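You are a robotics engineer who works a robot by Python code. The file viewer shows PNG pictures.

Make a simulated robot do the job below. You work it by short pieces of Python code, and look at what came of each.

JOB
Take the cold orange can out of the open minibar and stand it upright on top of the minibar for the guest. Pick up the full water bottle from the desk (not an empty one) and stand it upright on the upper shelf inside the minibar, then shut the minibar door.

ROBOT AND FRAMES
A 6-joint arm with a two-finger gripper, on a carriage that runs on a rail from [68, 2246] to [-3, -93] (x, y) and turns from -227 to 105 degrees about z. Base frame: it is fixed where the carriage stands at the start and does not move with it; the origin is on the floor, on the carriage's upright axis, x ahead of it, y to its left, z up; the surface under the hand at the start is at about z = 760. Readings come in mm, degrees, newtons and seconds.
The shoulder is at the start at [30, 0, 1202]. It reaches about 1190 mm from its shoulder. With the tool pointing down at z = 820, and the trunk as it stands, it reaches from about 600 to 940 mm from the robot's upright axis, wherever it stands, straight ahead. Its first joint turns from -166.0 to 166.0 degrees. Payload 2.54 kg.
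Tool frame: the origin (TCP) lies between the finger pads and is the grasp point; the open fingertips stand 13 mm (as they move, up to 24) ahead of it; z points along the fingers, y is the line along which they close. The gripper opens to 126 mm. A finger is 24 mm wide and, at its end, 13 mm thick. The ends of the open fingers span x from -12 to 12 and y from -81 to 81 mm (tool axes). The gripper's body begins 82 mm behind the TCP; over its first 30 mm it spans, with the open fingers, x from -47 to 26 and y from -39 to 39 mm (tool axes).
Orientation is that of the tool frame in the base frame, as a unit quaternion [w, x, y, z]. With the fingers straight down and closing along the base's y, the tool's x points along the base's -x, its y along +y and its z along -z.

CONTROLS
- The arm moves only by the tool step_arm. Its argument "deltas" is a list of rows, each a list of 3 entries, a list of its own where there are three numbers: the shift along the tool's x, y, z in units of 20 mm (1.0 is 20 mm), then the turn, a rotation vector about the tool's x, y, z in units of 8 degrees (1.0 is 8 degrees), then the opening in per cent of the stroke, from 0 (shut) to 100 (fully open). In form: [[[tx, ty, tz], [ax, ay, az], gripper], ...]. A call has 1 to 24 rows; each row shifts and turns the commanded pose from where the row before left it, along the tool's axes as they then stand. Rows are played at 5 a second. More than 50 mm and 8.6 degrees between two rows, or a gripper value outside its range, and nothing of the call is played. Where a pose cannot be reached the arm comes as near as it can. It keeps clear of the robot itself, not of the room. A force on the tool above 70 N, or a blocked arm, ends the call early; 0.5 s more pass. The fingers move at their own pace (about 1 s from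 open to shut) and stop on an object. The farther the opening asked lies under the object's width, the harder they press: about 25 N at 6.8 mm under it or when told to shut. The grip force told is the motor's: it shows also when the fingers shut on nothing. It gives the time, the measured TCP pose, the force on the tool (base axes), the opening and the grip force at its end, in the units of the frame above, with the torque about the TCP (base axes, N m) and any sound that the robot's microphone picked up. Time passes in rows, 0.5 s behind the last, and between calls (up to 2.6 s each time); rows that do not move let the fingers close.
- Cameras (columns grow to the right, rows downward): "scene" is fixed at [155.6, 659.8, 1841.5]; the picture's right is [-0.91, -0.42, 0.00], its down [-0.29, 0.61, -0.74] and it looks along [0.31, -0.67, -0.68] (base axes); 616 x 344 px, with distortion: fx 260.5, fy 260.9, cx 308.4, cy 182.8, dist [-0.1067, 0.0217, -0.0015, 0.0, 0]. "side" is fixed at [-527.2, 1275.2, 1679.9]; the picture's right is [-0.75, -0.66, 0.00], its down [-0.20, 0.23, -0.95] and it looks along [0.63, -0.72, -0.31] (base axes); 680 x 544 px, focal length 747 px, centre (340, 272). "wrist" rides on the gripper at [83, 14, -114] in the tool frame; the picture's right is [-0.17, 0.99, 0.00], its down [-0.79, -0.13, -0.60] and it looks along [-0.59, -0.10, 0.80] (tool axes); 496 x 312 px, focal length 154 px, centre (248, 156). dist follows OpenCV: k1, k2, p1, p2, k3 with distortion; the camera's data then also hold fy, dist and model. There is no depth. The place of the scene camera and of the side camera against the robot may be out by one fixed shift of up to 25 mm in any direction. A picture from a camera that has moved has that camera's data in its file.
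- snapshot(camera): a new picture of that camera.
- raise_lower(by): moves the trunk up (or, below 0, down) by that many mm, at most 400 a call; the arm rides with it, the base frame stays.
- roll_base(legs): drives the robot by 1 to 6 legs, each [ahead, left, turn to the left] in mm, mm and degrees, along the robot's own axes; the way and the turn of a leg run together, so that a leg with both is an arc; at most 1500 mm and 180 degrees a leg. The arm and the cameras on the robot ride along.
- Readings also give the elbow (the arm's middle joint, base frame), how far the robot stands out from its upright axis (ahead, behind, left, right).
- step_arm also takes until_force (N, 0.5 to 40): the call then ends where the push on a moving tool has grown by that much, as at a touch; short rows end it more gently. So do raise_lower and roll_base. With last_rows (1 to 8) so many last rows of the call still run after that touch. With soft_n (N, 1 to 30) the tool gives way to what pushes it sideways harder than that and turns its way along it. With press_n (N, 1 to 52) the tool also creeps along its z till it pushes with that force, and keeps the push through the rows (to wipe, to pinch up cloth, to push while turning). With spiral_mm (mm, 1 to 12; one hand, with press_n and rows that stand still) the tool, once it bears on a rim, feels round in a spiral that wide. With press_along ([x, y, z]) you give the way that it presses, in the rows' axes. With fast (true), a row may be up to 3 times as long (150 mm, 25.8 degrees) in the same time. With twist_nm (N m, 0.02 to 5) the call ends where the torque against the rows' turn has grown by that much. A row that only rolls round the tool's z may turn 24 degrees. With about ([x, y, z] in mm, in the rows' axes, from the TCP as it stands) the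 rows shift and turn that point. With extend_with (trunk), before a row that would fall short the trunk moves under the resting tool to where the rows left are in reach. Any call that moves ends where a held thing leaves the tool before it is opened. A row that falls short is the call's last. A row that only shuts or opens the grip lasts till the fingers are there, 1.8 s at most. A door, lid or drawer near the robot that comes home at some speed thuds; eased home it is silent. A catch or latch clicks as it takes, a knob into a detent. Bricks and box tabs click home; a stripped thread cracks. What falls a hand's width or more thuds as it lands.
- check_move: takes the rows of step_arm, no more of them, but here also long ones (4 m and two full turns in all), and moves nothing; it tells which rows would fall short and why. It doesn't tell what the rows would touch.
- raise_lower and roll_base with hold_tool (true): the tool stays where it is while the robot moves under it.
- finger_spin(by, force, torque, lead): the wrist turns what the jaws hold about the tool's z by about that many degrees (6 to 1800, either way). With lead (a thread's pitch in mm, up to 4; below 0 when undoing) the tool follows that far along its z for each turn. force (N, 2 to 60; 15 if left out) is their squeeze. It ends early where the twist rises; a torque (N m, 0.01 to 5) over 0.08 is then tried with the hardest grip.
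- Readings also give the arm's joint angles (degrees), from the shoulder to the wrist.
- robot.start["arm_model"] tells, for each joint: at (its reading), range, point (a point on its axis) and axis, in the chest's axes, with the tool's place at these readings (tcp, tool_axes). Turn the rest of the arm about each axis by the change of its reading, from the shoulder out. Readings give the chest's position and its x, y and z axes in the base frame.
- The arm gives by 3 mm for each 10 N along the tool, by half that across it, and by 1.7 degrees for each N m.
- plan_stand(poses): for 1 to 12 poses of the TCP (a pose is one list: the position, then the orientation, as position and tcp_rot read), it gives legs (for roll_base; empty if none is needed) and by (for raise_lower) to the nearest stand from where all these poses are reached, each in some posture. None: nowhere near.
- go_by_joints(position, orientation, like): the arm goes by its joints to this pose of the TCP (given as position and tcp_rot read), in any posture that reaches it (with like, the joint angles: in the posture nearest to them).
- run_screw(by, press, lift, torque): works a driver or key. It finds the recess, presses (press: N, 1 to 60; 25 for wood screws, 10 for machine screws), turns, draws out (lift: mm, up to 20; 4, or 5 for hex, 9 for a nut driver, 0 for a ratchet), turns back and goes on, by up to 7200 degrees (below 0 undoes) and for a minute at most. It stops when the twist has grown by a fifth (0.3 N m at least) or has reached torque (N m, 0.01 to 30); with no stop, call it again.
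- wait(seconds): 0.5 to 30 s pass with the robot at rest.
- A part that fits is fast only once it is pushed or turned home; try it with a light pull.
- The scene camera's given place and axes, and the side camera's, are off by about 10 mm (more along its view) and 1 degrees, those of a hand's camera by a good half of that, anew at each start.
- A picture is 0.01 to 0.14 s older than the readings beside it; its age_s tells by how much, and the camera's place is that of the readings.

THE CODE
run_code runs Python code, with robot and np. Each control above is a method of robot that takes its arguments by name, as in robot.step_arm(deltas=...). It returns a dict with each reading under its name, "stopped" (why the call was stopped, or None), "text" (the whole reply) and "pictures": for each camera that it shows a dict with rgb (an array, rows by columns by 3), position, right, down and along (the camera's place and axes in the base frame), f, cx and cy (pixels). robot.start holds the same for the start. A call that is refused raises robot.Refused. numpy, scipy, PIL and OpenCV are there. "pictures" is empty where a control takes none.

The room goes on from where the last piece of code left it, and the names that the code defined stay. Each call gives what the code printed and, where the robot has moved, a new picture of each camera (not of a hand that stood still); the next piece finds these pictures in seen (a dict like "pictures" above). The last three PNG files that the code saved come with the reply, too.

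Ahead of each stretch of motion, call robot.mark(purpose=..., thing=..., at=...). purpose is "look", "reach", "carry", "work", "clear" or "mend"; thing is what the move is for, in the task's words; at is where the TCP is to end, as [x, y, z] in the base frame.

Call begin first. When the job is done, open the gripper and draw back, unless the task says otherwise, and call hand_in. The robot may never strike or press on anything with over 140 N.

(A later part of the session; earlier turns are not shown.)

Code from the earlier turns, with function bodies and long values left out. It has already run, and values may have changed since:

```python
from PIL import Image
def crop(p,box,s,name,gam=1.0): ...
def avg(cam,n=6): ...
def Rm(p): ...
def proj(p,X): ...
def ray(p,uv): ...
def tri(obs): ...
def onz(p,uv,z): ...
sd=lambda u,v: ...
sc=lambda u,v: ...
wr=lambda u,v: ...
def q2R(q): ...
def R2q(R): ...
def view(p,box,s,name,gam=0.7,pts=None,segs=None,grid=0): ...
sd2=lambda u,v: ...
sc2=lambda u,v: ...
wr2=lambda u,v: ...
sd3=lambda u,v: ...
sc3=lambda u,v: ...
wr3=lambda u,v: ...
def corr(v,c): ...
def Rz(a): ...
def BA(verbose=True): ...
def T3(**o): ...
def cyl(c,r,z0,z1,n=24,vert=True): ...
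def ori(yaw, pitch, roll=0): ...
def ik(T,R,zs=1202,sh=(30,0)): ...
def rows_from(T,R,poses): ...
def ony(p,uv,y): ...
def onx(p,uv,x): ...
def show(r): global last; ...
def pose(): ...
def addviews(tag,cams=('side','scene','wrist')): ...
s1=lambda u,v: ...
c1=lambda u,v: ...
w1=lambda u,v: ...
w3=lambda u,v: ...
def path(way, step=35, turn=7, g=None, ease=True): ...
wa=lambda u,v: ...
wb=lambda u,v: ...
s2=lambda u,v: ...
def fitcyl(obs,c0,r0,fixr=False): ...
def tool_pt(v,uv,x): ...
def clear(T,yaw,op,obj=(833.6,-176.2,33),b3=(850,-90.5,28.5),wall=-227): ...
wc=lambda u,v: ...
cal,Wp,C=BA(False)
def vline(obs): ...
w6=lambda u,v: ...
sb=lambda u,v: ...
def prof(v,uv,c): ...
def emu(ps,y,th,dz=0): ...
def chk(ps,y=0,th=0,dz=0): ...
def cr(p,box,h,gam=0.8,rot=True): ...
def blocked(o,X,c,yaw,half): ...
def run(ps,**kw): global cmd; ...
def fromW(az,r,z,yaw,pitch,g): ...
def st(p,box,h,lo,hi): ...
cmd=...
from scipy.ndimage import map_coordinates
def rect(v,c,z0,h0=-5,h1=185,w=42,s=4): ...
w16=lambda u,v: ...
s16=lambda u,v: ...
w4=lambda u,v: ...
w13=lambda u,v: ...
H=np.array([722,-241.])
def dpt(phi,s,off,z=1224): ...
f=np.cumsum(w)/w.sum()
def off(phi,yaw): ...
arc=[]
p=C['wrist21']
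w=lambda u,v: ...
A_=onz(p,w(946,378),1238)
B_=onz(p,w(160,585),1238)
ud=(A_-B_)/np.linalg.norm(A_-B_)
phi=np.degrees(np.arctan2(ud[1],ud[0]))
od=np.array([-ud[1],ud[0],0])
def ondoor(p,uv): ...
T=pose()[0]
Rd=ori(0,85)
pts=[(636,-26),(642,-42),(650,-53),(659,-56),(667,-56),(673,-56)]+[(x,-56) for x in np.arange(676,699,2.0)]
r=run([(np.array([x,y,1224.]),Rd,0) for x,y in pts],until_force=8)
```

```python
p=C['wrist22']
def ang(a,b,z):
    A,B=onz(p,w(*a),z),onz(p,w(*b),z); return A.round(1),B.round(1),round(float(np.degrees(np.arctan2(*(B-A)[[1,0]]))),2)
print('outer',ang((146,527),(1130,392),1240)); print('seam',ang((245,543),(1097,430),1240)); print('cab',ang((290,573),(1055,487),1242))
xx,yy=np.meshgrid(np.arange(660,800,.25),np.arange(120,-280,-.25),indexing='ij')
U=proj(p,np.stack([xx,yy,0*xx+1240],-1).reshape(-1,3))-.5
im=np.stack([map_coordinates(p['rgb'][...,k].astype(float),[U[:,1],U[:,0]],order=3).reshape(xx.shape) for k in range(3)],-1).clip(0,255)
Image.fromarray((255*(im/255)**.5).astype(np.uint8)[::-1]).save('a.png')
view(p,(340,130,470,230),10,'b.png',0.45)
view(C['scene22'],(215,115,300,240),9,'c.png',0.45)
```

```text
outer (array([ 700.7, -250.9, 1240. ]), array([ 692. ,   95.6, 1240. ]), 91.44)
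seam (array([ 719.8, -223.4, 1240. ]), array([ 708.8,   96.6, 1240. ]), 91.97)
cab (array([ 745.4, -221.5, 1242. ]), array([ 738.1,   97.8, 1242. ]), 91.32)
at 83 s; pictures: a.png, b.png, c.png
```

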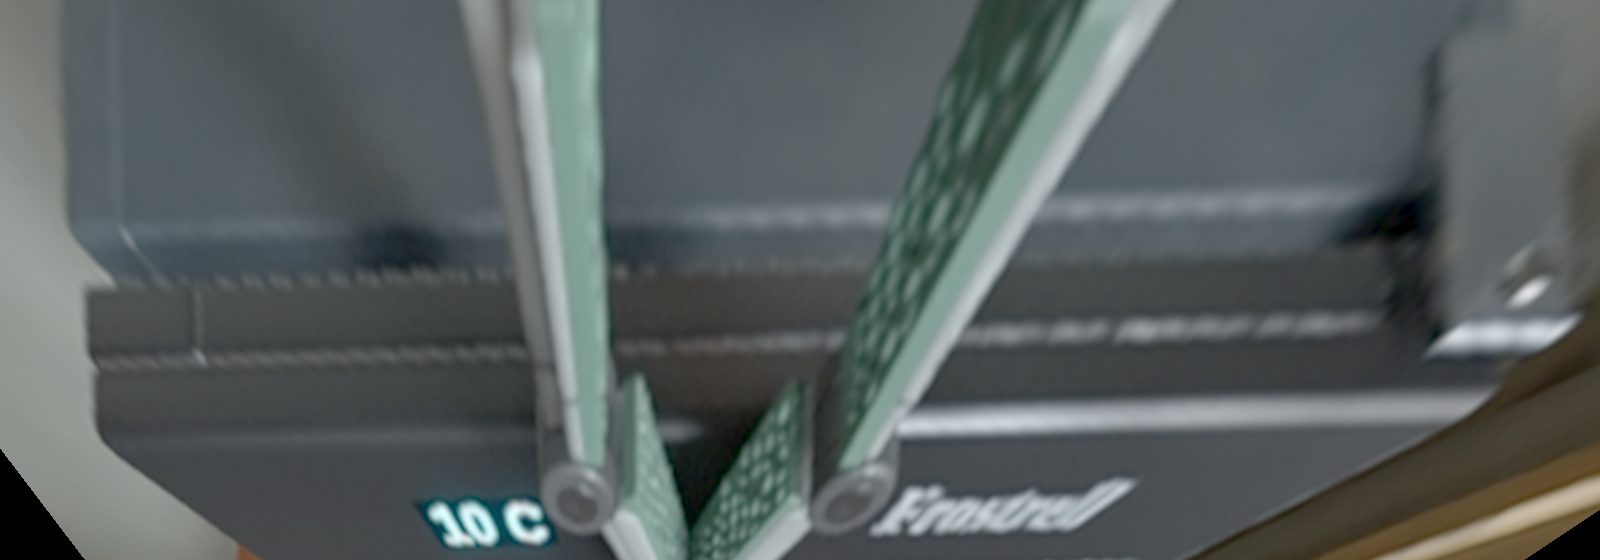

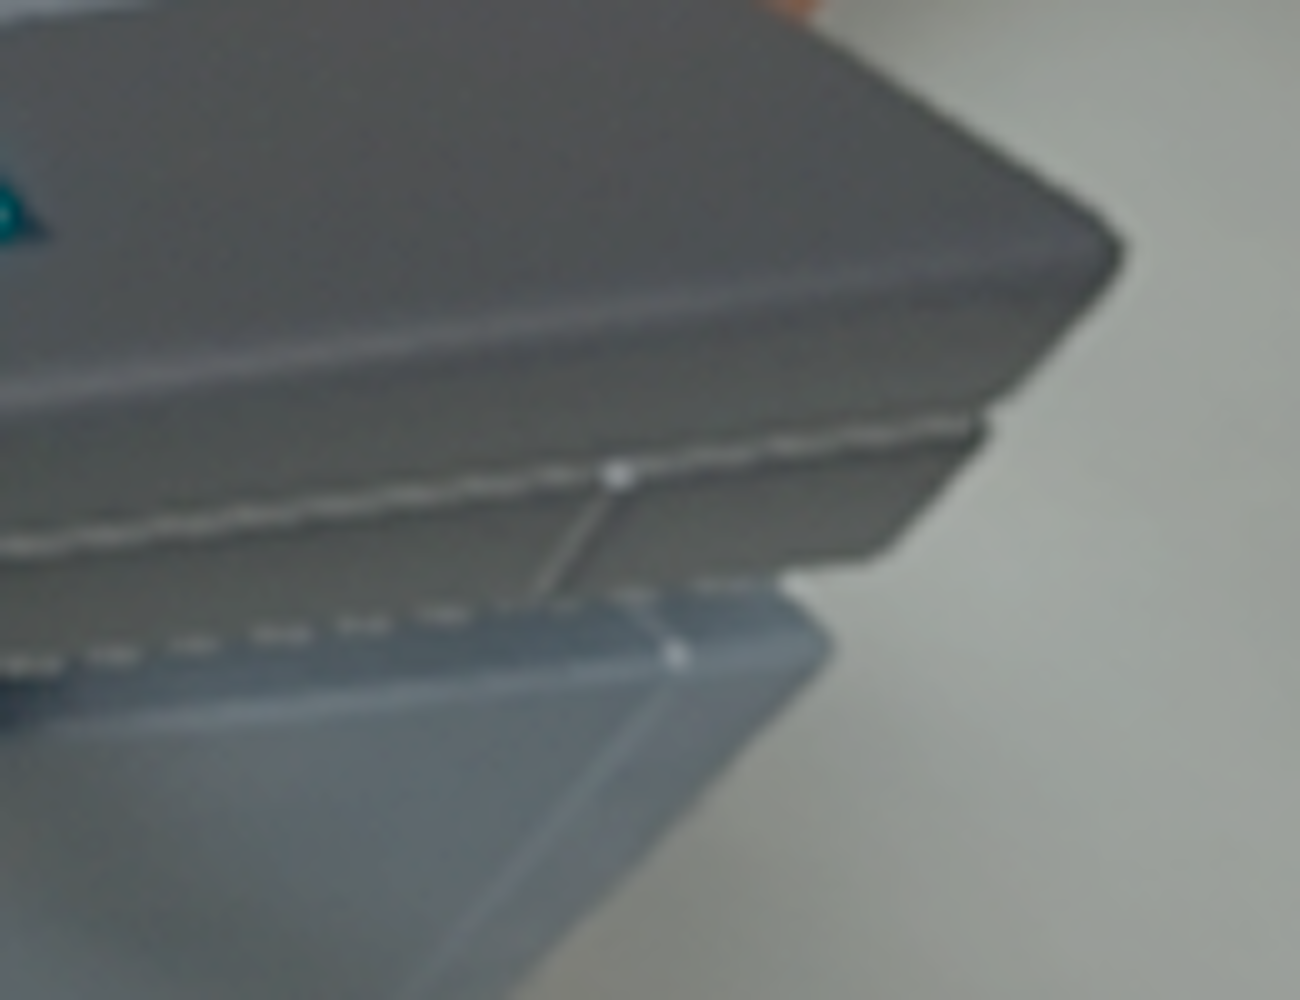

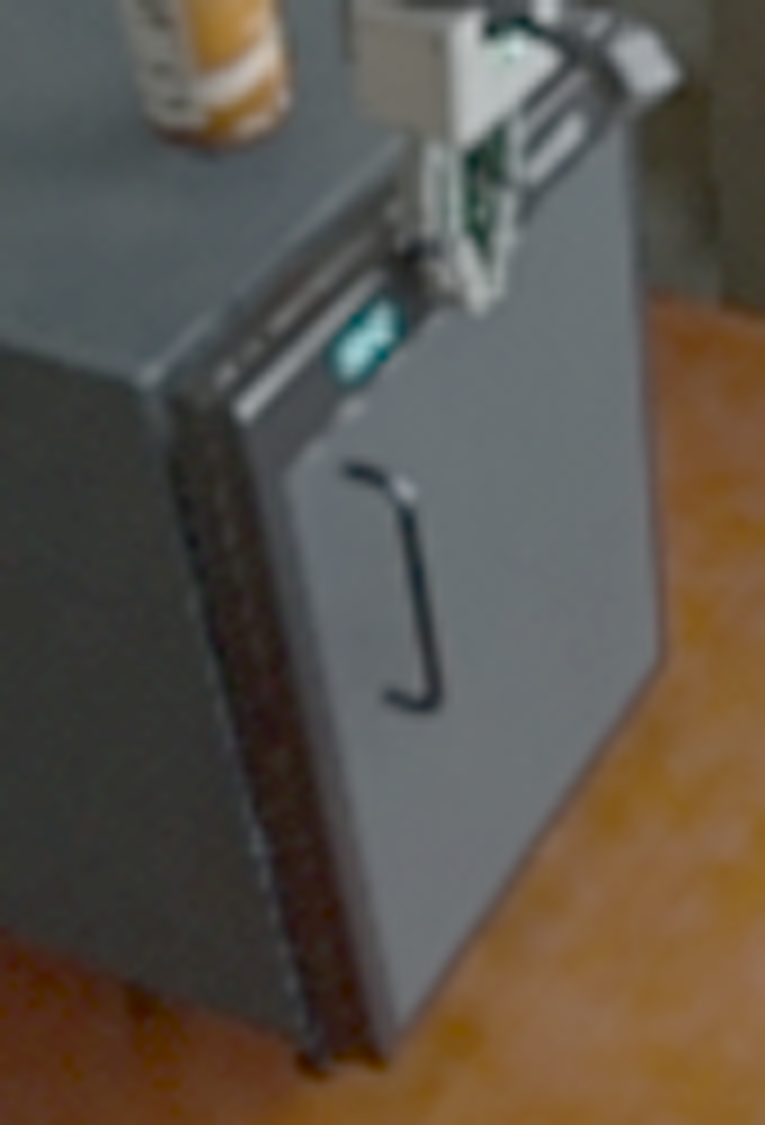

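```python
T=cmd[0].copy()
robot.mark(purpose='clear',thing='minibar door',at=(T+[-140,0,70]).round().tolist())
r=run([(T+d,Rd,g) for d,g in(([-10,0,2],0),([-32,0,12],0),([-64,0,29],100),([-98,0,47],100),([-126,0,62],100),([-140,0,70],100))])
addviews('23')
Image.fromarray(np.hstack([cr(C['side22'],(240,150,390,420),900,0.5,False),cr(C['side23'],(240,150,390,420),900,0.5,False)])).save('a.png')
print(np.abs(C['side22']['rgb'][240:390,260:315].astype(float)-C['side23']['rgb'][240:390,260:315]).mean())
```

```text
{'stopped': None, 'clock': 84.9, 'position': [536.0, -56.9, 1295.2], 'tcp_rot': [0.043, -0.003, 0.999, 0.0], 'wrist_force': [0.5, 0.1, -0.3], 'moment': [0.01, 0.0, 0.02], 'finger_gap': 124.5, 'grasp_force': 0.1, 'joint angles': [6.9, 1.9, 0.0, 65.3, 0.7, 85.0, -7.1], 'chest position': [-0.2, 1.6, 911.4]}
{"joints allow a turn about the tool's z of": [180.0, -160.0]}
err [-1.6 -0.8  2.9] [-0.01  0.07  0.34]
0.472969696969697
at 85 s; pictures: scene, wrist, side, a.png
```

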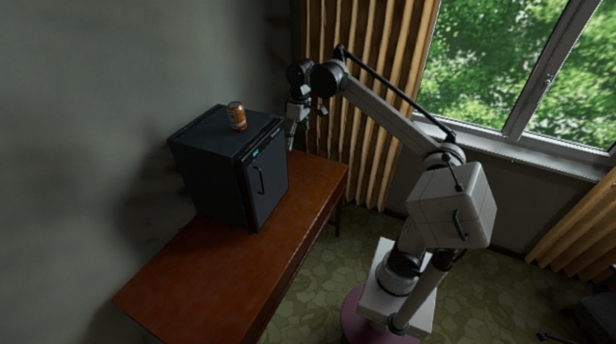

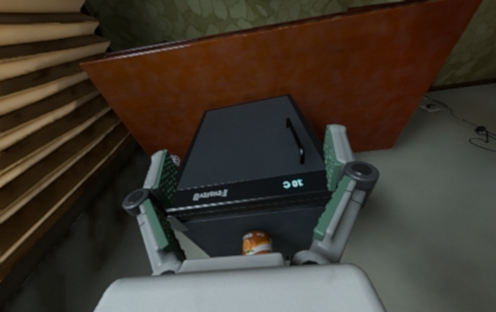

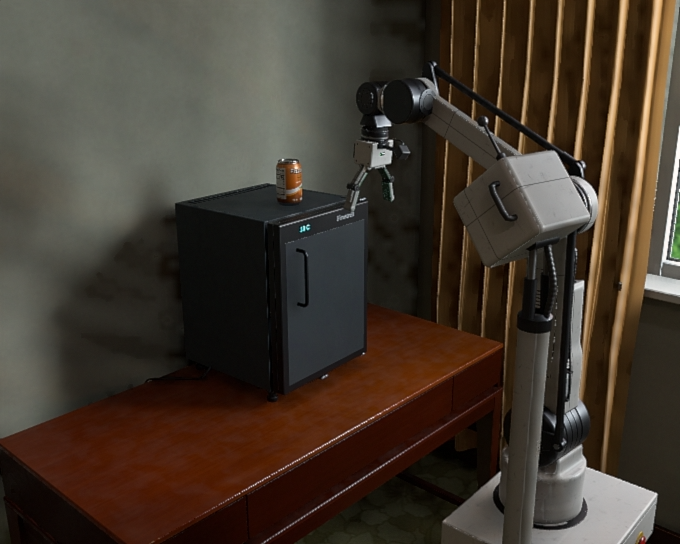

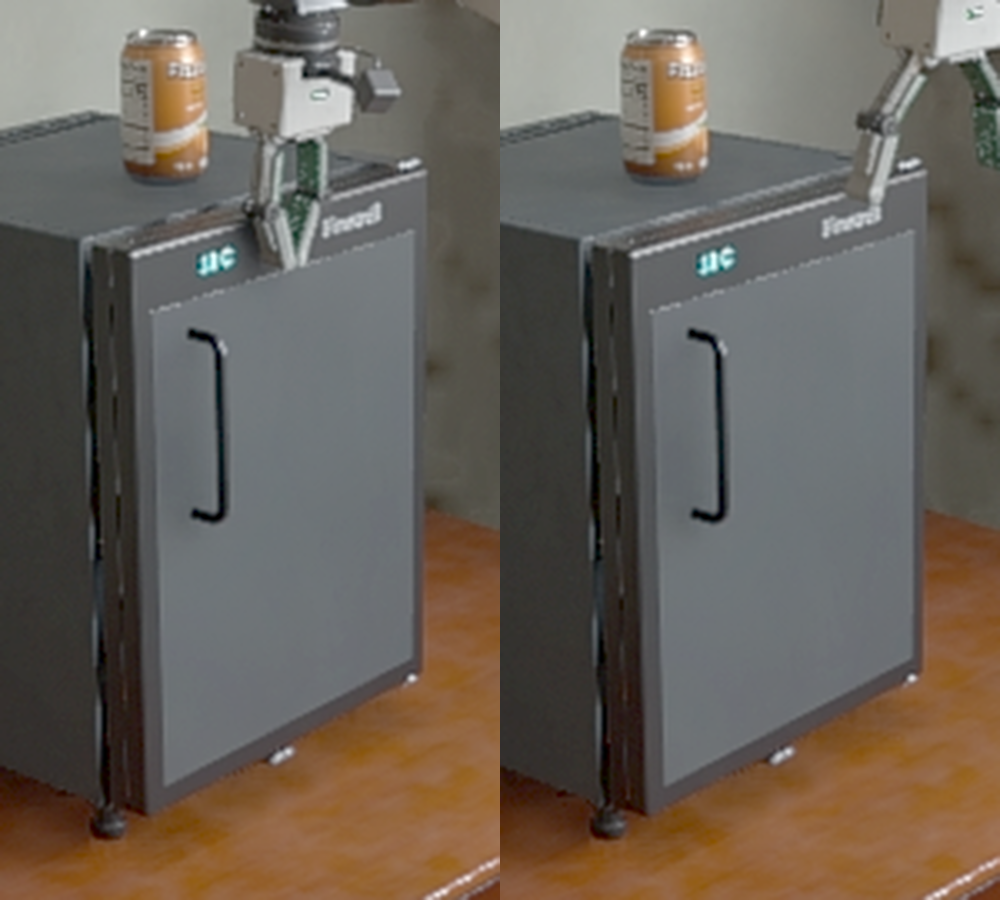

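Request:
hand_in()

```text
Handed in.
```

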